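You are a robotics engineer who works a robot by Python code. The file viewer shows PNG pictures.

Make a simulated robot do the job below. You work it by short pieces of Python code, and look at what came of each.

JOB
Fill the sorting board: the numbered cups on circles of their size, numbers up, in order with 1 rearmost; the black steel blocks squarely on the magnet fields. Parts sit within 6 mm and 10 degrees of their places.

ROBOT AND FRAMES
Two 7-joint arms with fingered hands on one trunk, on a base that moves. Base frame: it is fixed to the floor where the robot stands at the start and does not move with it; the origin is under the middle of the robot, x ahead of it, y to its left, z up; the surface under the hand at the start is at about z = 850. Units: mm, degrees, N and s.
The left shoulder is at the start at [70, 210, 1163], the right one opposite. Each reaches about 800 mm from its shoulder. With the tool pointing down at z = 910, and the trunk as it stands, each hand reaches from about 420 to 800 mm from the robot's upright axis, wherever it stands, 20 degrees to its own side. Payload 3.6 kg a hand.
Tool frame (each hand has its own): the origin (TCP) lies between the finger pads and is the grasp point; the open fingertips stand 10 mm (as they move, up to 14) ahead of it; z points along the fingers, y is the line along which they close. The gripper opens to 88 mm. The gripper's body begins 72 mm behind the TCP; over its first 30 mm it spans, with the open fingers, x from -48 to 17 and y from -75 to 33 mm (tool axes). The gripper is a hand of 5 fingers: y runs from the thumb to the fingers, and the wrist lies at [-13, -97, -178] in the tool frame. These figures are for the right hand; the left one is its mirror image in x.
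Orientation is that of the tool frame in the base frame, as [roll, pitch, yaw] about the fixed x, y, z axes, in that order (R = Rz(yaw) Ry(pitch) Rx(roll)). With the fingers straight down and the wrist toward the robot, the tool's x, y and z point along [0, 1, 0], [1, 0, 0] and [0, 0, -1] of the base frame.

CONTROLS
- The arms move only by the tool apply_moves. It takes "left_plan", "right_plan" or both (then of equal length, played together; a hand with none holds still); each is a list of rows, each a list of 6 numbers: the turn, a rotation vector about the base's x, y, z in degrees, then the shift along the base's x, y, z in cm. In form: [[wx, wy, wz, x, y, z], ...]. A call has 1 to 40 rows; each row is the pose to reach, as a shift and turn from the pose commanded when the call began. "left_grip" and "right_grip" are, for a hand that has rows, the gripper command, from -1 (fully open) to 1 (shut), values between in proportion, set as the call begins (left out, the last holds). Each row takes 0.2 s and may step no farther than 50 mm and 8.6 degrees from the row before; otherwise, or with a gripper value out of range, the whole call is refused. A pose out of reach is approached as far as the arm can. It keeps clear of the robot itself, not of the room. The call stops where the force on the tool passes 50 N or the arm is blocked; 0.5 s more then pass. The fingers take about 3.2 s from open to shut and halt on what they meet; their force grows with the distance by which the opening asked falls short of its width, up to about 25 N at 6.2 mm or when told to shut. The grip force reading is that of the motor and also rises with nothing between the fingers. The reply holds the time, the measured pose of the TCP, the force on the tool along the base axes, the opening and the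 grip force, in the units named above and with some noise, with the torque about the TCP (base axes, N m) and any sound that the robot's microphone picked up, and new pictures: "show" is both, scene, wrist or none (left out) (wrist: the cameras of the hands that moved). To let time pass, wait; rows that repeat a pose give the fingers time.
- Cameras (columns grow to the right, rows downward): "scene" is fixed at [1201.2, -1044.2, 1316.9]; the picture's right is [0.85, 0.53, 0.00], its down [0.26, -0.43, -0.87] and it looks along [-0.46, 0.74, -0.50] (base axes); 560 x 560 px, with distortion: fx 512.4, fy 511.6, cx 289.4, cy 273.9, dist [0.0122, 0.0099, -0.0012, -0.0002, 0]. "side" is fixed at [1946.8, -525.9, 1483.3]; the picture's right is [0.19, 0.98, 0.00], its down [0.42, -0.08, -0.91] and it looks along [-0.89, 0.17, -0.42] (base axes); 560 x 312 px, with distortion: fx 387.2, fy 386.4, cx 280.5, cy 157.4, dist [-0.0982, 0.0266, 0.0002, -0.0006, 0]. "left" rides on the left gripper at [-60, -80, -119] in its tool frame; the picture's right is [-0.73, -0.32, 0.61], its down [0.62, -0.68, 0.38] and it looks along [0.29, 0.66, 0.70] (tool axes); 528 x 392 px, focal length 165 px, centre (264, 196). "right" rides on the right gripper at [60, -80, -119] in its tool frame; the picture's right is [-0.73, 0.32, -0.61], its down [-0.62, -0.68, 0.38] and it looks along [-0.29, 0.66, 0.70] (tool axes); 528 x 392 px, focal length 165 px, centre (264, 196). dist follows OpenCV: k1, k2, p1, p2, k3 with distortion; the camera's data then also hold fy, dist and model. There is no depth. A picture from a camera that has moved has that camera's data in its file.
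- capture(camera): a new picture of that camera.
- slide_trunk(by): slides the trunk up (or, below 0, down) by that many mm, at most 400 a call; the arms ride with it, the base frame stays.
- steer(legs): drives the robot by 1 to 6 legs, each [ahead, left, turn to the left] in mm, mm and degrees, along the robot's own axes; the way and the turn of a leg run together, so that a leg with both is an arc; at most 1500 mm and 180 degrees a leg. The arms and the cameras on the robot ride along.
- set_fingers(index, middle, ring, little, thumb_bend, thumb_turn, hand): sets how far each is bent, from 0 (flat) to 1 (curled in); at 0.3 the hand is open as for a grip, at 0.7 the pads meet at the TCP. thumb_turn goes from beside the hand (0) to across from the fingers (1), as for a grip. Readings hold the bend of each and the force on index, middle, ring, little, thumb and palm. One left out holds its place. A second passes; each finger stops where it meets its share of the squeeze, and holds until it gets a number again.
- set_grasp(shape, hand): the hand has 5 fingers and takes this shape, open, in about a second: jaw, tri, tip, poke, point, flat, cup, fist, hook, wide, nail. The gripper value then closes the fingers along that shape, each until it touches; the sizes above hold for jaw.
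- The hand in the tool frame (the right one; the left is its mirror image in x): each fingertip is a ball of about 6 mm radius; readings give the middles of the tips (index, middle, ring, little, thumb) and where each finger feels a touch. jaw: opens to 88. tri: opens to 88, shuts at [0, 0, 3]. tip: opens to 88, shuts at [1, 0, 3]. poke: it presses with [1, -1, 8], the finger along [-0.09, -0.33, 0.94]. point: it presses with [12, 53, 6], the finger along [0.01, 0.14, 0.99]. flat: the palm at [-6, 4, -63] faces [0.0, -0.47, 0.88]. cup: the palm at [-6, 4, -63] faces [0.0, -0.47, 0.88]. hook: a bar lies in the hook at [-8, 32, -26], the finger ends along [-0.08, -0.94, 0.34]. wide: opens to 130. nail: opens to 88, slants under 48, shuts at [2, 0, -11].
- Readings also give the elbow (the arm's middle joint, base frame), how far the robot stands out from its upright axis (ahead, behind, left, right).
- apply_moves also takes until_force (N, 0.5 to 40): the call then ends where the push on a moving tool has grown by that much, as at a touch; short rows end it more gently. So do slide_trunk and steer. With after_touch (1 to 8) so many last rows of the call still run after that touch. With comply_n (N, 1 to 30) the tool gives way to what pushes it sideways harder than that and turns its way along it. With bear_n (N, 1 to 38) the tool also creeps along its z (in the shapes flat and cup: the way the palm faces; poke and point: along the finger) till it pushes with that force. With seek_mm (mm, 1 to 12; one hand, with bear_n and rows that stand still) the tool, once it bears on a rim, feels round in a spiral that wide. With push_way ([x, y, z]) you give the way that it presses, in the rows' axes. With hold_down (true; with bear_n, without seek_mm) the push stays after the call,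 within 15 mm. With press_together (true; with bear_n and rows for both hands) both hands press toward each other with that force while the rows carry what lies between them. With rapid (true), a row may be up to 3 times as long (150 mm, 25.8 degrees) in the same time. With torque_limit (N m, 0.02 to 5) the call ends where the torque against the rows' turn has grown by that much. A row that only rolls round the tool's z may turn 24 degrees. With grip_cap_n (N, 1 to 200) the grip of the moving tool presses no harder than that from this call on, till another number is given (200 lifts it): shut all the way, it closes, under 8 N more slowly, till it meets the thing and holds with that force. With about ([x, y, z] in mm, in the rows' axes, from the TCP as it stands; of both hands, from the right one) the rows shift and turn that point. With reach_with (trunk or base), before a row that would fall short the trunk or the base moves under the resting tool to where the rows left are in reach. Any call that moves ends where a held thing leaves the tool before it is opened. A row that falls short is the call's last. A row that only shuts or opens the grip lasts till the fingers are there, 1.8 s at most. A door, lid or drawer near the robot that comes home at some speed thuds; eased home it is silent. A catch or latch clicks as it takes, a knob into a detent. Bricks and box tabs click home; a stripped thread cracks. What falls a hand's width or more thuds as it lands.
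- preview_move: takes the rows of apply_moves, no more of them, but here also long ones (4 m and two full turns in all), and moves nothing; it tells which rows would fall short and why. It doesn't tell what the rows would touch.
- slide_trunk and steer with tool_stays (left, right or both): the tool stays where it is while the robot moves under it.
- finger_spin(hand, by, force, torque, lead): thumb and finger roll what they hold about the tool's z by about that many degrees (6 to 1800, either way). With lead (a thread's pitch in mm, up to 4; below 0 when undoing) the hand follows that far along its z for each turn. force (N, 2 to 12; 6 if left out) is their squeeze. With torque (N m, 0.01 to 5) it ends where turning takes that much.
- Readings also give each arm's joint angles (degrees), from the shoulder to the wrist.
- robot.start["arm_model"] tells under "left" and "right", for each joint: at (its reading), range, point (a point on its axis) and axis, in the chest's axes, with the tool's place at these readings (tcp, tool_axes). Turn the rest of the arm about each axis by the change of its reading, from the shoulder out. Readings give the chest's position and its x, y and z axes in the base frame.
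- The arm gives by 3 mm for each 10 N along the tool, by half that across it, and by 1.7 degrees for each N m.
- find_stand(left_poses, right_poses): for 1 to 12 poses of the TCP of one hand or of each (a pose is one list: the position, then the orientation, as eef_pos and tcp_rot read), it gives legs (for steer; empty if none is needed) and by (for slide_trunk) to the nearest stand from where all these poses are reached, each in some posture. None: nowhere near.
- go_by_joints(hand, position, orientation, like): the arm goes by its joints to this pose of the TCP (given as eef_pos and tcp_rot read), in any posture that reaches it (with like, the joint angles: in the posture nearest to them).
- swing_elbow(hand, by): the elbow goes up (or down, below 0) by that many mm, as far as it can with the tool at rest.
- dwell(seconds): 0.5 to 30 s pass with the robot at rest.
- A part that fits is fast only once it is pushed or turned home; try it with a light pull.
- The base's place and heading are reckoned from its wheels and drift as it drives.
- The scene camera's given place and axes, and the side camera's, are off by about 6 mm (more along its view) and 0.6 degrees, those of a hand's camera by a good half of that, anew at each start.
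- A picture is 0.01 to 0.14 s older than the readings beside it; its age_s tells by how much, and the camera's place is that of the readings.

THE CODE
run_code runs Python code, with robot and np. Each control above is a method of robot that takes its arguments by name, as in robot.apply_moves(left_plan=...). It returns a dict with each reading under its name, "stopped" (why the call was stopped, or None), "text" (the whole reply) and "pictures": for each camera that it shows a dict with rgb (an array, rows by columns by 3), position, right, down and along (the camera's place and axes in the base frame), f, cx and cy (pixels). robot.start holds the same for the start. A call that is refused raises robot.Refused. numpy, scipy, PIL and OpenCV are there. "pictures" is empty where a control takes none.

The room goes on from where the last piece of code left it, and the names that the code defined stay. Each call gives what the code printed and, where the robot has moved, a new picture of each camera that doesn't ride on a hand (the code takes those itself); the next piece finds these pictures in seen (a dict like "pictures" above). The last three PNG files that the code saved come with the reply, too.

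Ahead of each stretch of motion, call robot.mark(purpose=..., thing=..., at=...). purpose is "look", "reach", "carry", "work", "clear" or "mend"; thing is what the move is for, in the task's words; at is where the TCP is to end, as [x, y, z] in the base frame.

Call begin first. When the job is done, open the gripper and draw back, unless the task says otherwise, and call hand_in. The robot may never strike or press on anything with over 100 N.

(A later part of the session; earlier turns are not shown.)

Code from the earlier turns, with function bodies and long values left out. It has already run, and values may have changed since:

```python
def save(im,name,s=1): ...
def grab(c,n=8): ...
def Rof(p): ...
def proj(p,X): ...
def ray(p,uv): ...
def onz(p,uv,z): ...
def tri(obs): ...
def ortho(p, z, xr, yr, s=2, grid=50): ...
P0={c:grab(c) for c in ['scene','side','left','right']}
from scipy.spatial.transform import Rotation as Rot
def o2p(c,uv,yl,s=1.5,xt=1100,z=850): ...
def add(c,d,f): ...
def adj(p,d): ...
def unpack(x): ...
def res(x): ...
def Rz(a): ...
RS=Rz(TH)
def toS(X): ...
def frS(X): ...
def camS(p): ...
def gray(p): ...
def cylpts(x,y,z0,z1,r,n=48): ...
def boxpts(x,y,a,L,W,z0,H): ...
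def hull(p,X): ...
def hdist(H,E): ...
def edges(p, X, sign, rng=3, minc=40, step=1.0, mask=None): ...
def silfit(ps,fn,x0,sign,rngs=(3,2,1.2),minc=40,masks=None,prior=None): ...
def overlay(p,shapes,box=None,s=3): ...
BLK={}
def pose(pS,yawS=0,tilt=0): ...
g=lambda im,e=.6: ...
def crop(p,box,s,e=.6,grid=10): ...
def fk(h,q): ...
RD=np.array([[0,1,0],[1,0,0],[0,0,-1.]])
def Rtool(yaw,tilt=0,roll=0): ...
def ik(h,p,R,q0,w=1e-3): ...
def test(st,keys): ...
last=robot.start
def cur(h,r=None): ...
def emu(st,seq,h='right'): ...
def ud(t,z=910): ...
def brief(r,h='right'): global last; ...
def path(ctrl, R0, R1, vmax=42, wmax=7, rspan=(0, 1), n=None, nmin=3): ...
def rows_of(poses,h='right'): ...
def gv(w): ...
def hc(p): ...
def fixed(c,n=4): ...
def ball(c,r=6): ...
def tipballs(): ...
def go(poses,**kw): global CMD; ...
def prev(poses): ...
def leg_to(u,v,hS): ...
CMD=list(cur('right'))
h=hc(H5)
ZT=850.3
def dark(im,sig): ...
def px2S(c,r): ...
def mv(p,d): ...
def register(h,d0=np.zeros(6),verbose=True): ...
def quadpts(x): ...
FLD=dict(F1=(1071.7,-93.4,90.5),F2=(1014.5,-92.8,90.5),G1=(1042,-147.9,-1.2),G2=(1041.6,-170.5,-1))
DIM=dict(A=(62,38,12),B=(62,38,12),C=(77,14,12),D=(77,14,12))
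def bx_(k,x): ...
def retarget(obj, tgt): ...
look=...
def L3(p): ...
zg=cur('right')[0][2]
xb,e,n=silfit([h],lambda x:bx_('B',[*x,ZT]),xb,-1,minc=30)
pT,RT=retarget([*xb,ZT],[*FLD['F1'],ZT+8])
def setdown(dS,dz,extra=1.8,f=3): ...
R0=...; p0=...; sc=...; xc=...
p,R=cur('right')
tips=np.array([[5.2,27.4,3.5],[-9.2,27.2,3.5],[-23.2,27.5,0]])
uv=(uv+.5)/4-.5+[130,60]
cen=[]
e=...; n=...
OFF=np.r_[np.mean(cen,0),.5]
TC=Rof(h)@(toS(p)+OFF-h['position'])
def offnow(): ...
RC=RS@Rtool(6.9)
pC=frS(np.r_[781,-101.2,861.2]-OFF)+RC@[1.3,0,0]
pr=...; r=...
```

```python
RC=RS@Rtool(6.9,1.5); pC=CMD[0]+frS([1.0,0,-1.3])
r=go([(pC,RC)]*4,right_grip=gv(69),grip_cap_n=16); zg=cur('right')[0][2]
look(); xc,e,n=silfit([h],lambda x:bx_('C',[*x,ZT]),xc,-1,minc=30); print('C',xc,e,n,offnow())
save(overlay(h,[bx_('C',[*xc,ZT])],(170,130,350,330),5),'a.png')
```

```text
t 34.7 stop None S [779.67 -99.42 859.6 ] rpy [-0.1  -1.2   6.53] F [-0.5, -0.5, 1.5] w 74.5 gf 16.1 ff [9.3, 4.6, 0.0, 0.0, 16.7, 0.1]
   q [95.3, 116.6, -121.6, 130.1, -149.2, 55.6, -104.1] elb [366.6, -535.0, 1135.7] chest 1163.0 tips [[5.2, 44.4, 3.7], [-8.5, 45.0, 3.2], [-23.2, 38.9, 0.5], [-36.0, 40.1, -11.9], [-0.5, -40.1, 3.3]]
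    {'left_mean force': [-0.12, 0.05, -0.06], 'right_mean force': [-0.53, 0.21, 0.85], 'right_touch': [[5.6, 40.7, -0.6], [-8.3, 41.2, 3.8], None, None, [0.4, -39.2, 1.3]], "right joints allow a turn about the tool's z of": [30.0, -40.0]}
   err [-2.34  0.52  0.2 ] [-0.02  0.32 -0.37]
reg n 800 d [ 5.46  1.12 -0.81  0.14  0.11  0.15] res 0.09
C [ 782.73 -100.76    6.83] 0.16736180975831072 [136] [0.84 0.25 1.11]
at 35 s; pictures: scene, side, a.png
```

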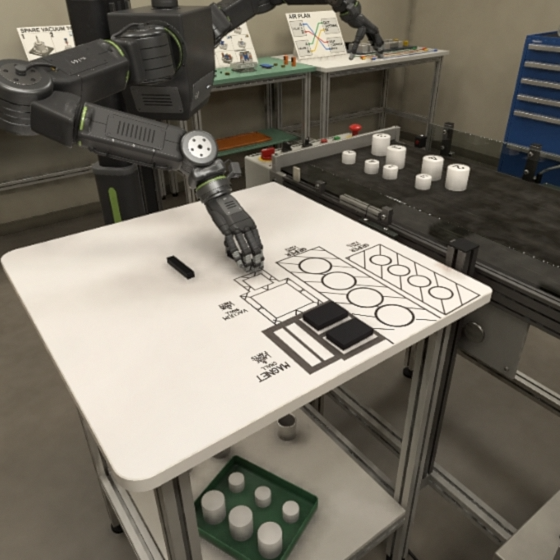

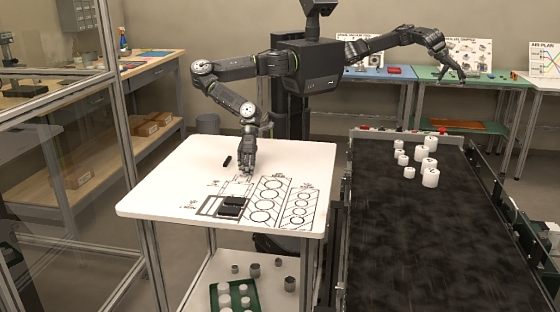

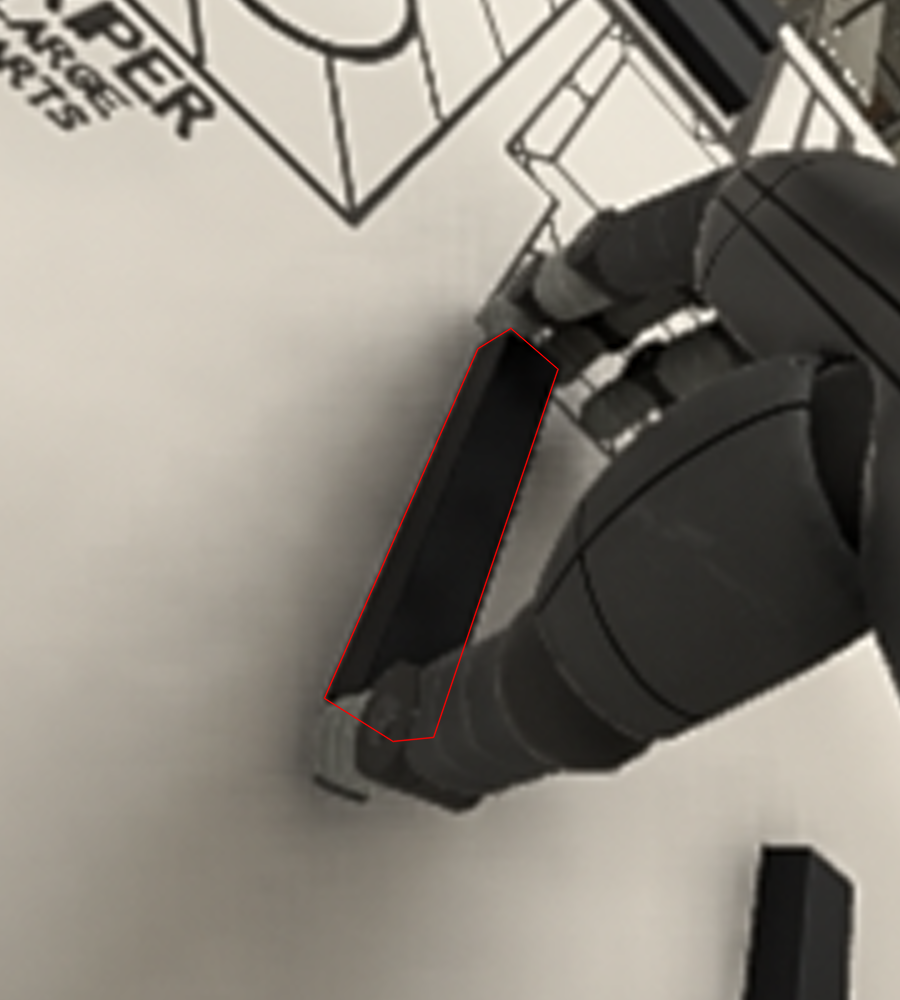

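```python
OFF=np.r_[offnow()[:2],0]
pT,RT=retarget([*xc,ZT],[*FLD['G1'],ZT+8]); print(toS(pT))
p0,R0=CMD
pr=path([p0,p0+[0,0,32],p0*.8+pT*.2+[0,0,32],pT+frS([-40,0,26]),pT+[0,0,24],pT],R0,RT,vmax=28,rspan=(.15,.8))
if prev(pr):
    robot.mark(purpose='carry',thing='black steel block (bar) to the inner narrow magnet field',at=L3(pT-[0,0,8]))
    Hg=H; r=go(pr); look(); zb=ZT+cur('right')[0][2]-zg-.5
    x,e,n=silfit([h],lambda x:bx_('C',[*x,zb]),FLD['G1'],-1,minc=20); print(x,zb,e,n)
    x2,e,n=silfit([h,sc],lambda x:bx_('C',x),[*x,zb],-1,rngs=(1.5,1.2),minc=20); print(x2,e,n,offnow())
    save(np.hstack([overlay(h,[bx_('C',[*x,zb])],(190,150,330,320),5),crop(H,(190,150,330,320),5)]),'a.png')
    save(overlay(sc,[bx_('C',[*x,zb])],(250,270,400,400),6),'b.png')
```

```text
[1039.19 -146.26  867.6 ]
preview 14 every row is in reach
t 38.8 stop None S [1038.96 -146.48  866.1 ] rpy [-0.1  -1.4  -1.77] F [-0.5, -0.3, -0.3] w 75.0 gf 16.4 ff [9.3, 5.1, 0.0, 0.0, 14.3, 0.0]
   q [87.3, 81.6, -113.5, 60.0, -103.4, 34.5, -138.0] elb [538.2, -468.8, 1148.3] chest 1164.0 tips [[5.2, 44.4, 3.7], [-9.2, 45.2, 3.8], [-23.2, 38.9, 0.5], [-36.0, 40.1, -11.9], [-0.5, -40.1, 3.3]]
    {'right_touch': [[4.8, 41.3, 0.3], [-8.5, 41.5, 3.8], None, None, [0.1, -37.0, 1.5]], "right joints allow a turn about the tool's z of": [70.0, -10.0]}
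   err [-0.23 -0.22 -1.5 ] [-0.08 -0.18 -0.27]
reg n 184 d [ 4.57  0.14 -2.41  0.2   0.04  0.32] res 0.17
[1042.77 -147.47   -1.34] 856.3000000000001 0.2864765331435144 [156]
[1042.51 -147.13   -1.34  857.12] 0.2744751533241008 [158, 35] [1.78 1.12 0.45]
at 39 s; pictures: scene, side, a.png, b.png
```

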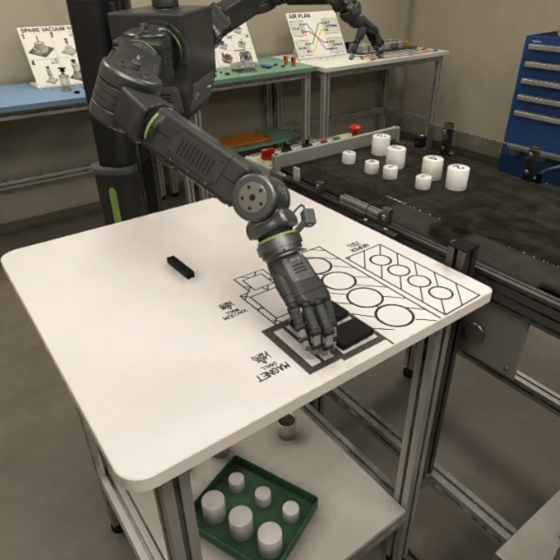

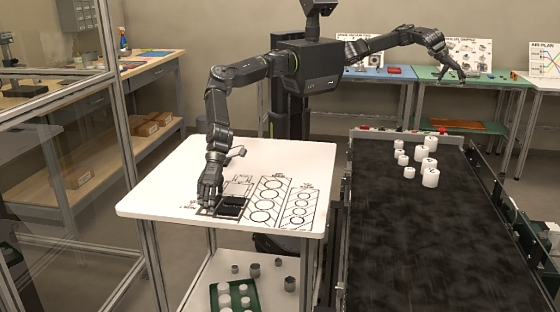

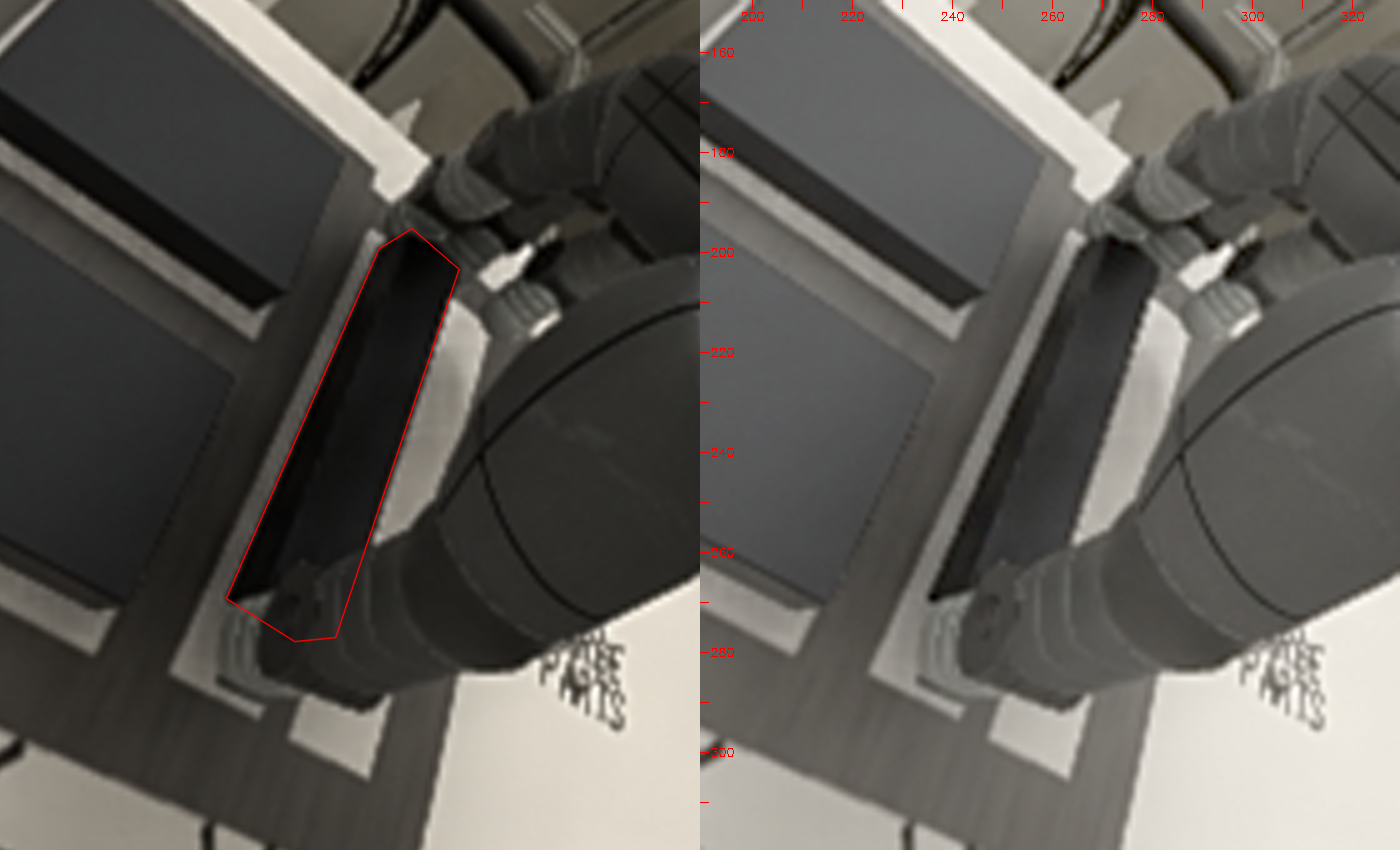

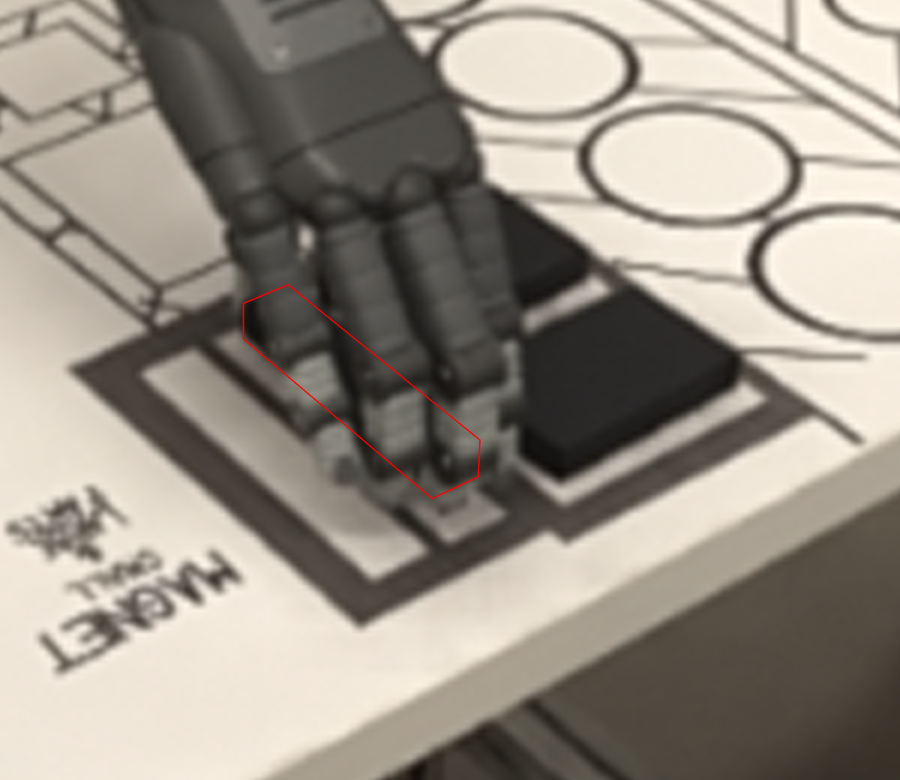

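```python
r=setdown([0,-.8],6.5,1.0)
if r['stopped'] or cur('right')[0][2]<zg+1:
    robot.mark(purpose='clear',thing='black steel block (bar)',at=L3(CMD[0]))
    r=go([(CMD[0]+[0,0,.6],CMD[1])],right_grip=-1)
    sc=fixed('scene',3); xD,e,n=silfit([sc],lambda x:bx_('D',[*x,ZT]),BLK['D'][:3],-1); print(xD,e,n)
    RC=RS@Rtool(xD[2]+.3,1.5); pC=frS(np.r_[xD[:2]+[-.5,-1],859.8])+RC@[1.3,0,0]
    p0,R0=CMD
    pr=path([p0,p0+[0,0,50],p0*.75+pC*.25+[0,0,52],pC+frS([40,8,50]),pC+[0,0,45],pC+[0,0,22]],R0,RC,vmax=34,rspan=(.2,.9))
    if last['right_grip_width']>82 and prev(pr+[(pC,RC)]):
        robot.mark(purpose='reach',thing='black steel block (second bar)',at=L3(pC))
        r=go(pr); look()
        print(silfit([sc],lambda x:bx_('C',[*x,ZT]),FLD['G1'],-1,rngs=(1.5,1.2)))
        xc,e,n=silfit([h],lambda x:bx_('D',[*x,ZT]),xD,-1); print('D',xc,e,n,offnow())
        save(overlay(h,[bx_('D',[*xc,ZT])]+tipballs(),(130,60,350,320),4),'a.png')
```

```text
t 40.4 stop stopped in row 4 (right hand): the force on the tool changed by as much as was asked; the commanded pose now lies on the row's line, as far along as the tool got S [1038.89 -146.3   860.  ] rpy [-0.1  -1.1  -1.77] F [-0.2, -1.0, 0.1] w 71.9 gf 10.8 ff [9.1, 2.9, 0.0, 0.0, 9.5, 0.0]
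   q [86.3, 81.2, -113.7, 59.5, -102.8, 33.6, -137.9] elb [543.0, -468.6, 1147.2] chest 1164.0 tips [[5.8, 45.7, 3.2], [-10.0, 39.8, 3.5], [-23.2, 38.9, 0.5], [-36.0, 40.1, -11.9], [0.3, -40.4, 3.0]]
    {'right_touch': [[5.5, 41.9, -2.1], [-5.9, 40.7, 0.6], None, None, [0.8, -37.2, 2.4]], "right joints allow a turn about the tool's z of": [70.0, -10.0], 'stopped in row 4 (right hand)': "the force on the tool changed by as much as was asked; the commanded pose now lies on the row's line, as far along as the tool got"}
   err [-0.3   0.77  1.4 ] [ 0.04  0.09 -0.27]
t 41.8 stop None S [1038.85 -146.2   859.8 ] rpy [-0.1  -1.2  -1.77] F [0.4, -0.2, 0.2] w 82.8 gf 0.0 ff [0.0, 0.0, 0.0, 0.0, 0.1, 0.0]
   q [86.2, 81.2, -113.7, 59.5, -102.9, 33.5, -137.7] elb [539.2, -467.3, 1148.1] chest 1164.0 tips [[5.8, 49.9, 1.5], [-9.0, 50.4, 4.0], [-22.9, 49.8, -0.5], [-36.1, 48.0, -15.8], [-0.3, -50.8, 1.2]]
    {"right joints allow a turn about the tool's z of": [70.0, -10.0]}
   err [-0.04  0.09 -0.8 ] [-0.04 -0.09  0.  ]
[ 738.79 -205.99    2.51] 0.0623734408340498 [78]
preview 15 every row is in reach
t 45.5 stop None S [ 737.1  -204.27  882.3 ] rpy [ 0.1  -1.4   2.73] F [0.8, 0.0, -0.3] w 82.9 gf 0.0 ff [0.1, 0.1, 0.0, 0.0, 0.0, 0.0]
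   q [90.9, 141.0, -114.5, 133.4, -139.9, 46.5, -123.8] elb [237.4, -513.9, 1151.3] chest 1164.5 tips [[5.8, 49.9, 1.5], [-9.0, 50.4, 4.0], [-22.9, 49.8, -0.5], [-36.1, 48.0, -15.8], [-0.3, -50.8, 1.2]]
    {"right joints allow a turn about the tool's z of": [360.0, -30.0]}
   err [-1.13  1.42  0.5 ] [ 0.13  0.06 -0.08]
reg n 738 d [ 5.02 -0.1  -2.43  0.22  0.03  0.09] res 0.1
(array([1042.31, -144.72,    1.11]), np.float64(0.13187643482871764), [103])
D [ 738.57 -206.29    2.26] 0.23340987803014546 [175] [ 0.45 -0.91  0.82]
at 46 s; pictures: scene, side, a.png
```

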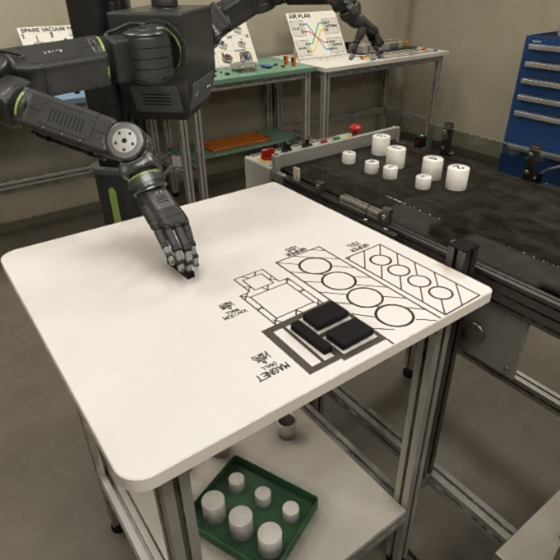

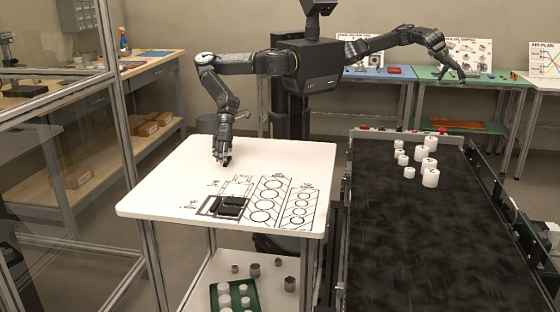

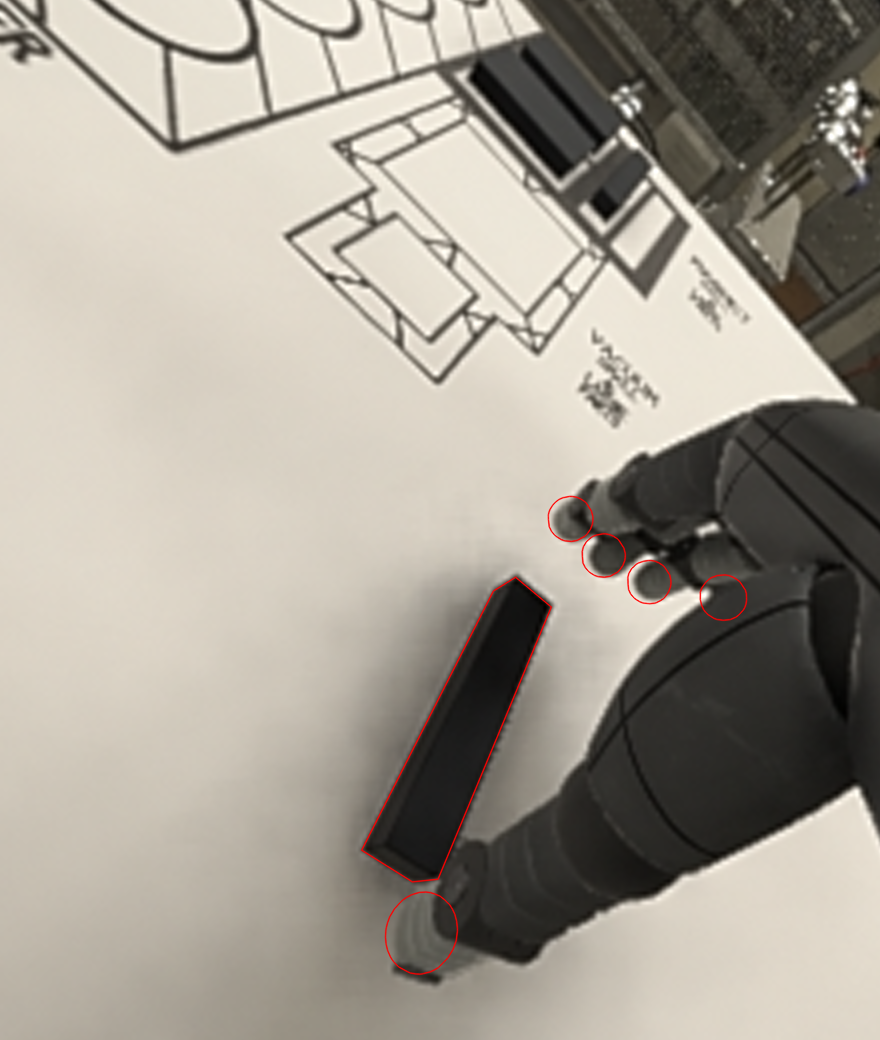

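```python
OFF=np.r_[offnow()[:2],0]
pC=frS(np.r_[xc[:2]+[-.8,-.6],859.9]-OFF)+RC@[-3.2,0,0]
r=go(path([CMD[0],pC+[0,0,12],pC],CMD[1],RC,n=4))
look(); p,R=cur('right'); rel=R.T@(frS(np.r_[xc[:2],856]-offnow())-p); print('bar in tool',rel)
if 2<rel[0]<4.6:
    r=go([tuple(CMD)],right_grip=gv(69),grip_cap_n=11); zg=cur('right')[0][2]
    look(); xc,e,n=silfit([h],lambda x:bx_('D',[*x,ZT]),xc,-1,minc=30); print('D',xc,e,n,offnow())
save(overlay(h,[bx_('D',[*xc,ZT])],(170,130,350,330),4),'a.png')
save(ortho(sc,ZT,(960,1130),(-220,-30),5,0),'b.png')
```

```text
t 46.7 stop None S [ 736.49 -211.08  860.3 ] rpy [ 0.1  -1.4   2.73] F [-0.7, 0.2, 0.4] w 82.9 gf 0.0 ff [0.0, 0.1, 0.0, 0.0, 0.1, 0.0]
   q [92.7, 140.6, -119.4, 131.0, -144.0, 44.0, -122.8] elb [240.4, -514.8, 1139.2] chest 1164.5 tips [[5.8, 49.9, 1.5], [-9.0, 50.4, 4.0], [-22.9, 49.8, -0.5], [-36.1, 48.0, -15.8], [-0.3, -50.8, 1.2]]
    {"right joints allow a turn about the tool's z of": [360.0, -30.0]}
   err [-0.98 -1.9   0.4 ] [ 0.13  0.06 -0.08]
reg n 628 d [ 5.37  1.04 -1.33  0.21  0.03  0.25] res 0.09
bar in tool [3.69 0.8  5.21]
t 48.1 stop None S [ 736.27 -211.06  860.5 ] rpy [ 0.1  -1.3   2.73] F [0.7, 0.0, 1.2] w 68.8 gf 6.1 ff [7.9, 0.0, 0.0, 0.0, 9.2, 0.0]
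   q [92.5, 140.5, -119.3, 131.0, -143.8, 44.1, -122.8] elb [241.0, -513.3, 1142.2] chest 1164.5 tips [[5.9, 45.4, 3.1], [-9.0, 38.4, 2.2], [-23.4, 37.9, 0.0], [-35.8, 38.8, -12.0], [-1.4, -39.9, 2.6]]
    {'left_mean force': [0.15, -0.23, 0.02], 'right_mean force': [-0.23, 0.03, 0.42], 'right_touch': [[6.5, 43.1, -1.8], None, None, None, [-0.4, -36.6, 3.4]], "right joints allow a turn about the tool's z of": [360.0, -30.0]}
   err [-1.21 -1.88  0.6 ] [ 0.16  0.16 -0.08]
reg n 625 d [ 4.43 -0.04 -2.92  0.25  0.    0.26] res 0.09
D [ 740.27 -205.89    3.51] 0.20756322872576494 [162] [1.17 0.92 0.17]
at 48 s; pictures: scene, side, a.png, b.png
```

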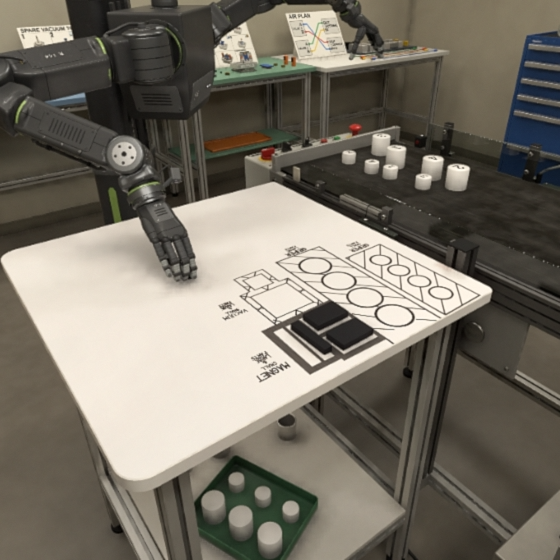

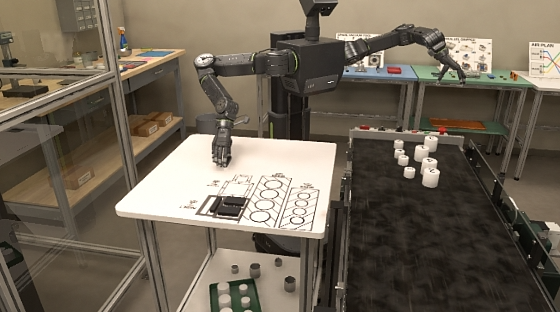

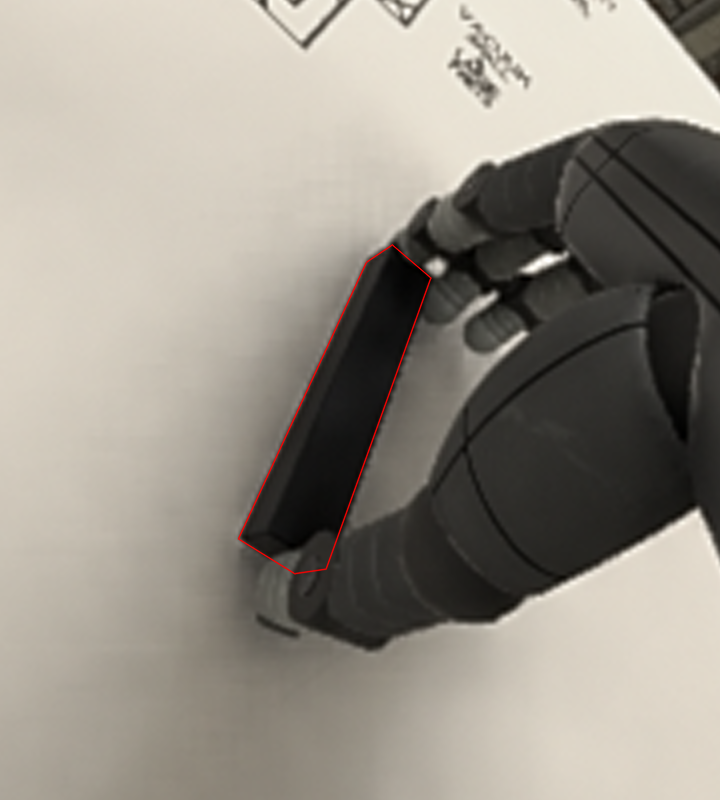

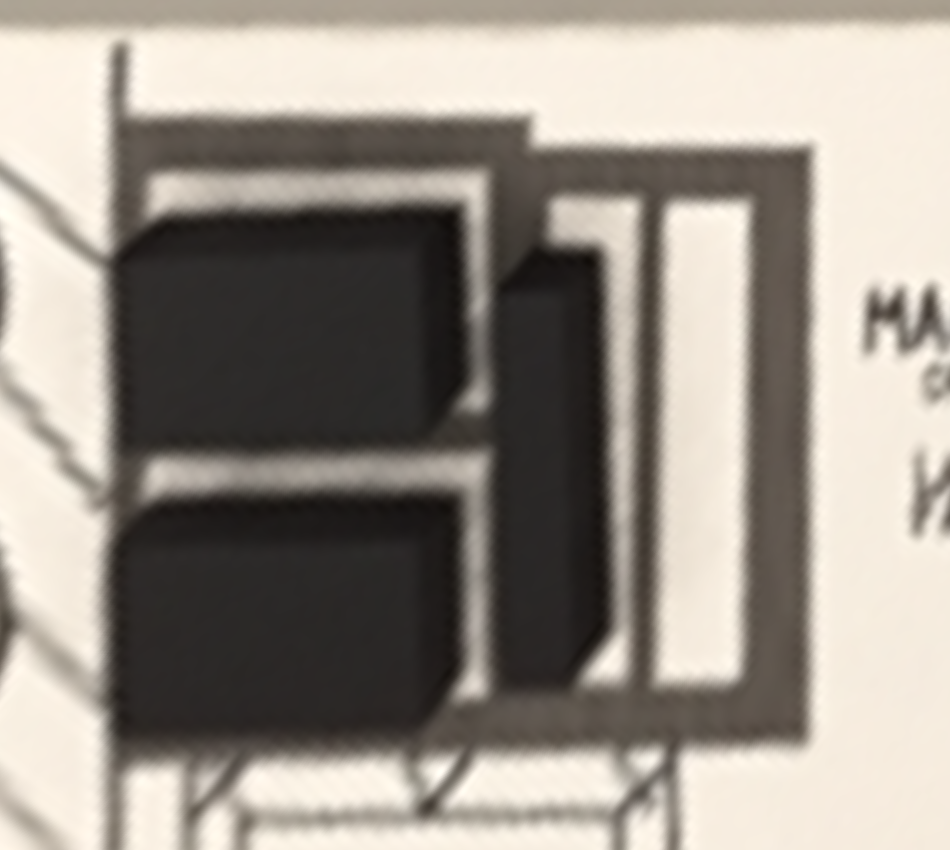

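```python
OFF=np.r_[offnow()[:2],0]
pT,RT=retarget([*xc,ZT],[*FLD['G2'],ZT+8]); print(toS(pT))
robot.mark(purpose='carry',thing='black steel block (bar) to the outer narrow magnet field',at=L3(pT-[0,0,8]))
p0,R0=CMD; Hg=H
r=go(path([p0,p0+[0,0,7],p0+frS([5,1,11])],R0,R0,n=3)); look(); zb=ZT+cur('right')[0][2]-zg-.5
x,e,n=silfit([h],lambda x:bx_('D',x),[xc[0]+5,xc[1]+2,xc[2],zb],-1,minc=30); print(x,zb,e,n)
save(np.hstack([crop(Hg,(190,150,330,320),4),crop(H,(190,150,330,320),4)]),'c.png')
if abs(x[3]-zb)<4.5 and last['right_finger forces'][4]>5:
    pT,RT=retarget([*x[:3],zb],[*FLD['G2'],ZT+8]); print(toS(pT)); p0,R0=CMD
    pr=path([p0,p0+frS([30,2,16]),pT+frS([-50,0,20]),pT+[0,0,18],pT],R0,RT,vmax=28,rspan=(.1,.8))
    if prev(pr):
        r=go(pr); look(); zb=ZT+cur('right')[0][2]-zg-.5
        x,e,n=silfit([h],lambda x:bx_('D',[*x,zb]),FLD['G2'],-1,minc=20); print(x,zb,e,n)
        save(np.hstack([overlay(h,[bx_('D',[*x,zb])],(190,150,330,320),5),crop(H,(190,150,330,320),5)]),'a.png')
```

```text
[1037.27 -175.43  868.5 ]
t 49.3 stop None S [ 743.23 -208.81  870.  ] rpy [ 0.1  -1.4   2.73] F [0.1, 0.9, -0.1] w 71.1 gf 7.6 ff [6.5, 0.0, 0.0, 0.0, 6.7, 0.1]
   q [91.2, 139.6, -116.4, 131.1, -141.3, 44.7, -123.1] elb [245.6, -516.5, 1149.6] chest 1164.5 tips [[4.8, 45.8, 2.9], [-9.1, 41.4, 3.3], [-23.4, 37.9, 0.0], [-35.8, 38.8, -12.0], [0.1, -41.0, 2.7]]
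    {'right_touch': [[5.1, 42.1, -1.4], None, None, None, [-0.5, -36.5, 1.5]], "right joints allow a turn about the tool's z of": [360.0, -30.0]}
   err [ 0.76 -0.63 -0.9 ] [ 0.13  0.06 -0.08]
reg n 677 d [ 4.06 -0.24 -2.31  0.24  0.09  0.11] res 0.09
[ 744.81 -203.34    2.77  864.2 ] 859.3 0.10009512847813085 [171]
at 49 s; pictures: scene, side, c.png
```

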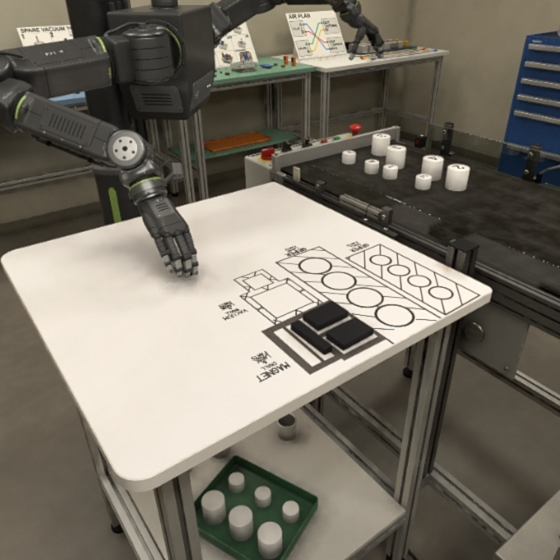

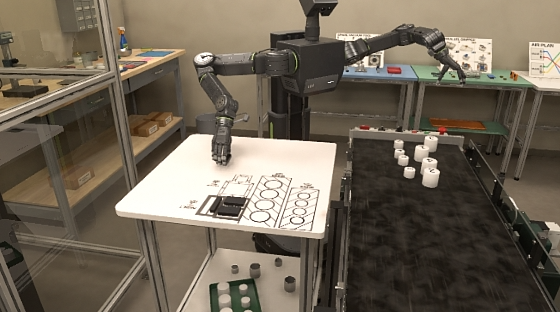

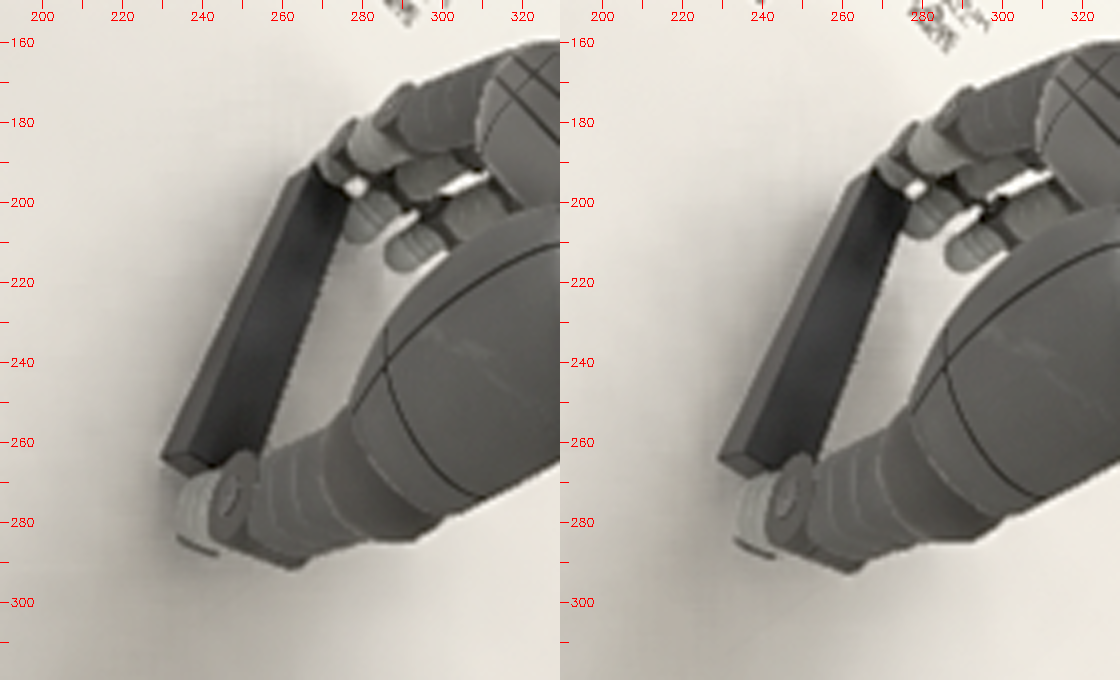

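```python
x,e,n=silfit([h],lambda x:bx_('D',[*x,zb]),x[:3]+[3,-2,0],-1,minc=30); print(x,zb,e,n)
pT,RT=retarget([*x[:3],zb],[*FLD['G2'],ZT+8]); pT=pT+frS([-1,-.5,0]); print(toS(pT)); p0,R0=CMD
pr=path([p0,p0+frS([30,2,16]),pT+frS([-50,0,20]),pT+[0,0,18],pT],R0,RT,vmax=28,rspan=(.1,.8))
if prev(pr):
    r=go(pr); look(); zb=ZT+cur('right')[0][2]-zg-.5
    x,e,n=silfit([h],lambda x:bx_('D',[*x,zb]),FLD['G2'],-1,minc=20); print(x,zb,e,n)
    save(np.hstack([overlay(h,[bx_('D',[*x,zb])],(170,150,330,320),5),crop(H,(170,150,330,320),5)]),'a.png')
```

```text
[ 746.62 -205.21    2.71] 859.3 0.19589637122192105 [147]
[1037.04 -174.46  869.  ]
preview 14 every row is in reach
t 53.5 stop None S [1037.23 -176.05  867.9 ] rpy [-0.1  -1.3  -0.77] F [-0.4, 0.4, -1.6] w 72.8 gf 9.9 ff [3.7, 0.1, 0.1, 0.1, 3.8, 0.0]
   q [86.9, 84.2, -113.3, 58.6, -98.0, 32.6, -145.9] elb [530.5, -477.6, 1149.2] chest 1164.3 tips [[5.3, 45.0, 3.6], [-9.1, 42.6, 2.9], [-23.4, 37.9, 0.0], [-35.8, 38.8, -12.0], [0.4, -42.1, 3.1]]
    {'right_touch': [[5.7, 40.8, 0.0], None, None, None, [-0.3, -37.9, 1.1]], "right joints allow a turn about the tool's z of": [70.0, 0.0]}
   err [ 0.19 -1.59 -1.1 ] [-0.15  0.17  0.21]
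reg n 123 d [ 5.65  1.31 -2.7   0.25 -0.01  0.22] res 0.14
[1040.27 -170.25   -1.21] 857.1999999999998 0.21058802518381947 [165]
at 54 s; pictures: scene, side, a.png
```

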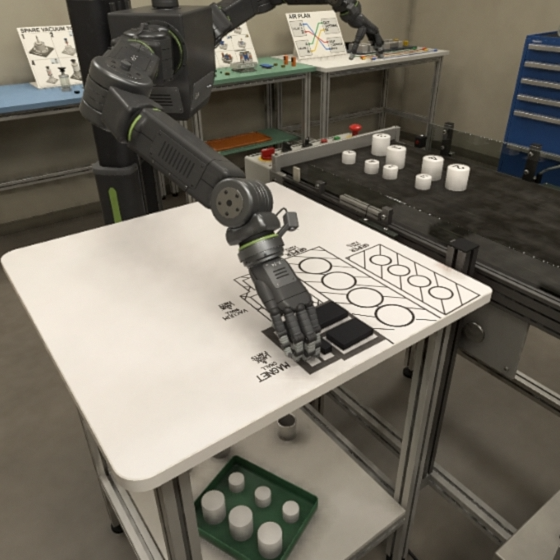

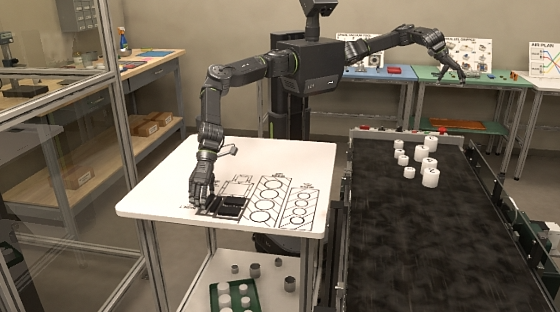

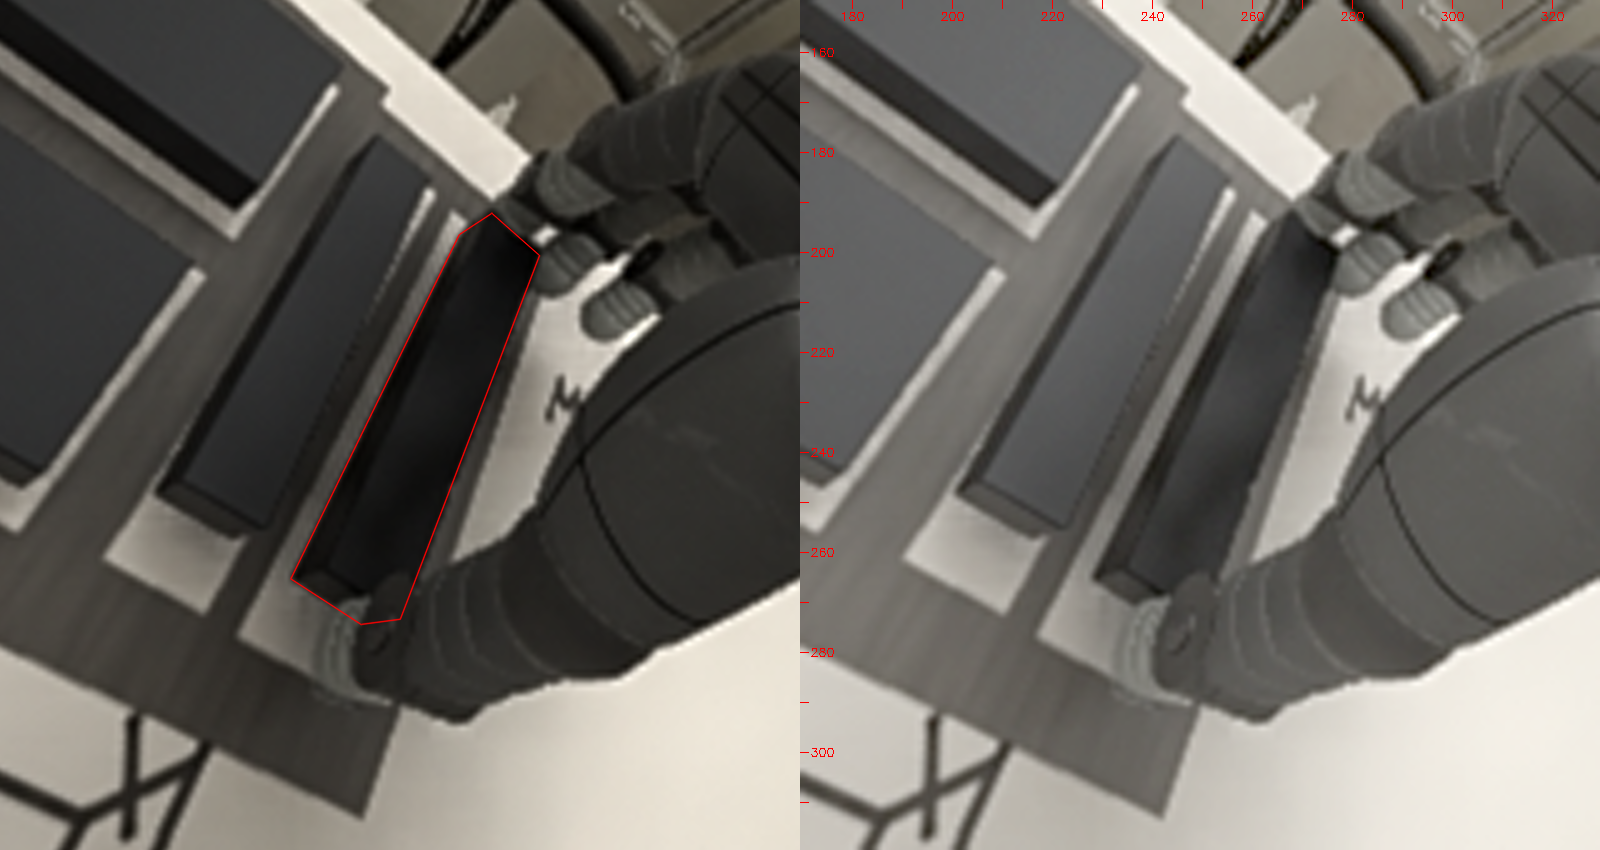

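```python
r=setdown([1.2,-1.2],7.4,1.0,2)
if r['stopped'] or cur('right')[0][2]<zg+1:
    robot.mark(purpose='clear',thing='black steel block (bar)',at=L3(CMD[0]))
    r=go([(CMD[0]+[0,0,.6],CMD[1])],right_grip=-1)
look()
DIM.update(C=(76,13,11),D=(76,13,11))
xs={}
for k,x0 in (('C',[1042.3,-144.7,1.5]),('D',FLD['G2'])):
    xs[k],e,n=silfit([h],lambda x:bx_(k,[*x,ZT]),x0,-1,rngs=(2,1.2),minc=12); print(k,xs[k],e,n)
hh=dict(h); hh['rgb']=g(h['rgb'])
save(overlay(hh,[bx_(k,[*xs[k],ZT]) for k in xs],(170,150,330,320),6),'a.png')
```

```text
t 55.2 stop stopped in row 4 (right hand): the force on the tool changed by as much as was asked; the commanded pose now lies on the row's line, as far along as the tool got S [1037.77 -176.05  859.3 ] rpy [-0.1  -1.2  -0.77] F [-0.4, 0.8, 0.7] w 67.3 gf 11.1 ff [9.1, 0.0, 0.0, 0.0, 10.3, 0.0]
   q [85.4, 83.4, -113.7, 57.4, -96.4, 31.1, -146.4] elb [530.5, -474.2, 1145.4] chest 1164.3 tips [[6.3, 46.0, 3.5], [-8.4, 37.7, 3.4], [-23.4, 37.9, 0.0], [-35.5, 37.8, -11.3], [-0.6, -39.8, 2.1]]
    {'right_touch': [[6.3, 42.4, -0.5], None, None, None, [0.0, -35.9, 3.7]], "right joints allow a turn about the tool's z of": [70.0, 0.0], 'stopped in row 4 (right hand)': "the force on the tool changed by as much as was asked; the commanded pose now lies on the row's line, as far along as the tool got"}
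   err [-0.47 -0.39 -0.2 ] [-0.11  0.26  0.21]
t 56.6 stop None S [1038.14 -175.9   859.6 ] rpy [-0.1  -1.2  -0.77] F [0.5, 0.1, 0.8] w 88.1 gf 0.0 ff [0.1, 0.0, 0.0, 0.0, 0.1, 0.0]
   q [85.4, 83.4, -113.7, 57.5, -96.6, 31.1, -146.2] elb [530.5, -474.2, 1145.4] chest 1164.3 tips [[5.1, 50.0, 2.3], [-8.7, 50.9, 4.2], [-23.3, 49.9, 0.0], [-35.7, 49.0, -16.3], [-0.3, -50.5, 0.8]]
    {"right joints allow a turn about the tool's z of": [70.0, 0.0]}
   err [ 0.37  0.15 -0.3 ] [0. 0. 0.]
reg n 110 d [ 5.17  0.54 -2.11  0.19 -0.11  0.27] res 0.1
C [1042.27 -144.81    1.9 ] 0.07754217908169991 [107]
D [1041.48 -170.75   -0.14] 0.06524427258699972 [100]
at 57 s; pictures: scene, side, a.png
```

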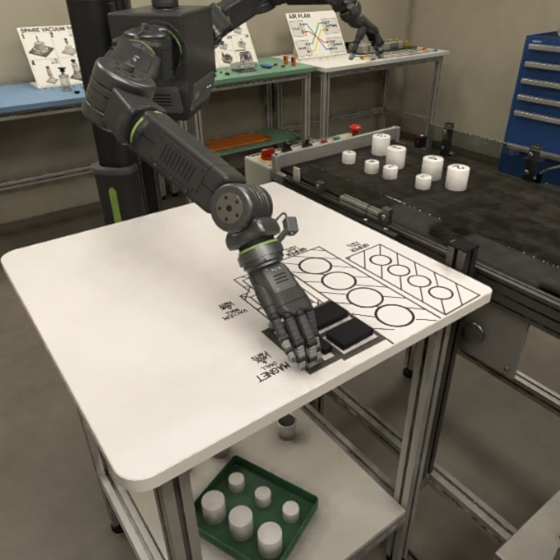

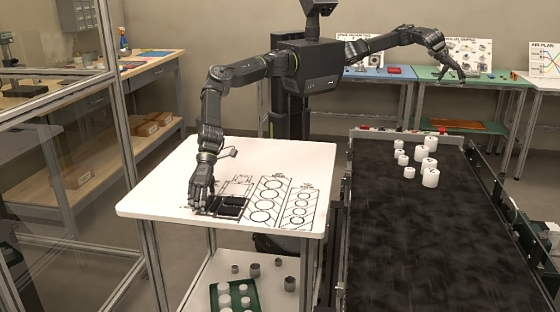

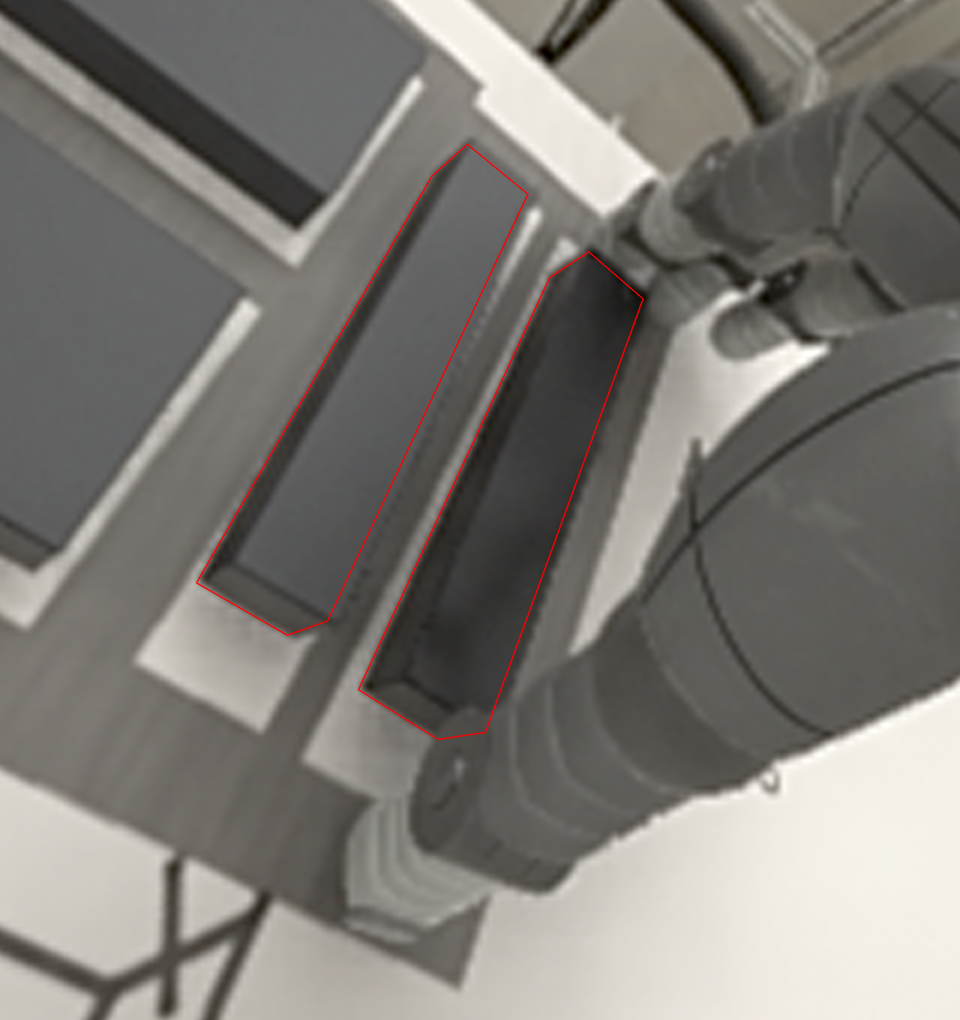

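```python
print(robot.find_stand(right_poses=[pose([1072,110,870],-42),pose([1072,0,890],-35),pose([777,525,890],30),pose([468,571,890],70),pose([469,446,870],80)])['text'])
print(robot.find_stand(right_poses=[pose([1072,110,870],-42),pose([1072,0,890],-35),pose([900,600,890],30)])['text'])
def here(st,dz=0):
    p,R=cur('right'); bx,by,bh=last['robot x, y, heading']; q=Rz(st[2]-bh)@(p-[bx,by,0])+[st[0],st[1],dz]
    return (q[0],q[1],q[2],Rot.from_matrix(Rz(st[2]-bh)@R@RD.T).as_euler('xyz',degrees=True)[2])
for st in [(203,170,55,1164),(203,140,52,1164)]:
    s0=[here(st,80)]
    emu(st,s0+ud((693,531,890,50),960)+ud((874,0,890,0),960)+ud((468,571,890,75),960)+ud((940,0,890,-33),960))
    emu(st,s0+ud((777,525,890,30),960)+ud((1006,0,890,-33),960)+ud((574,522,890,50),960)+ud((1072,0,890,-33),960))
    emu(st,s0+ud((567,439,870,80),940)+ud((931,110,870,10),940)+ud((726,461,870,40),940)+ud((978,110,870,-42),920))
    emu(st,s0+ud((469,446,870,80),940)+ud((1025,110,870,-42),920)+ud((626,448,870,50),940)+ud((1072,110,870,-42),920))
save(np.vstack([g(grab('left',2)['rgb']),g(P0['right']['rgb'],.45)]),'a.png',2)
save(crop(P0['right'],(0,100,300,220),5,.5),'b.png')
```

```text
legs: None
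by: None
legs: [[75.0, 75.0, 0.0], [0.0, 0.0, 30.0]]
by: -100.0
(203, 170, 55, 1164) right hand would fall short: row 8, 9, 10, 11, 12 (row 8: joint 4 at its end (1 is at the shoulder); short by 473.0 mm and 51.0 degrees; another posture of the arm reaches the last pose; with reach_with the robot looks for a place from which the rows are in reach)
(203, 170, 55, 1164) right hand would fall short: row 9, 10 (row 9: joint 1, 2 at its end (1 is at the shoulder); short by 59.0 mm and 0.0 degrees; another posture of the arm reaches the last pose; with reach_with the robot looks for a place from which the rows are in reach)
(203, 170, 55, 1164) every row is in reach
(203, 170, 55, 1164) right hand would fall short: row 2, 3, 5 (row 2: joint 4 at its end (1 is at the shoulder); short by 207.0 mm and 22.0 degrees; another posture of the arm reaches the last pose; with reach_with the robot looks for a place from which the rows are in reach)
(203, 140, 52, 1164) right hand would fall short: row 11, 12, 13 (row 11: joint 3, 6 at its end (1 is at the shoulder); short by 334.0 mm and 48.0 degrees; another posture of the arm reaches the last pose; with reach_with the robot looks for a place from which the rows are in reach)
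(203, 140, 52, 1164) right hand would fall short: row 8, 9, 10, 11 (row 8: joint 1, 2 at its end (1 is at the shoulder); short by 55.0 mm and 7.0 degrees; another posture of the arm reaches the last pose; with reach_with the robot looks for a place from which the rows are in reach)
(203, 140, 52, 1164) every row is in reach
(203, 140, 52, 1164) every row is in reach
at 57 s; pictures: scene, side, a.png, b.png
```

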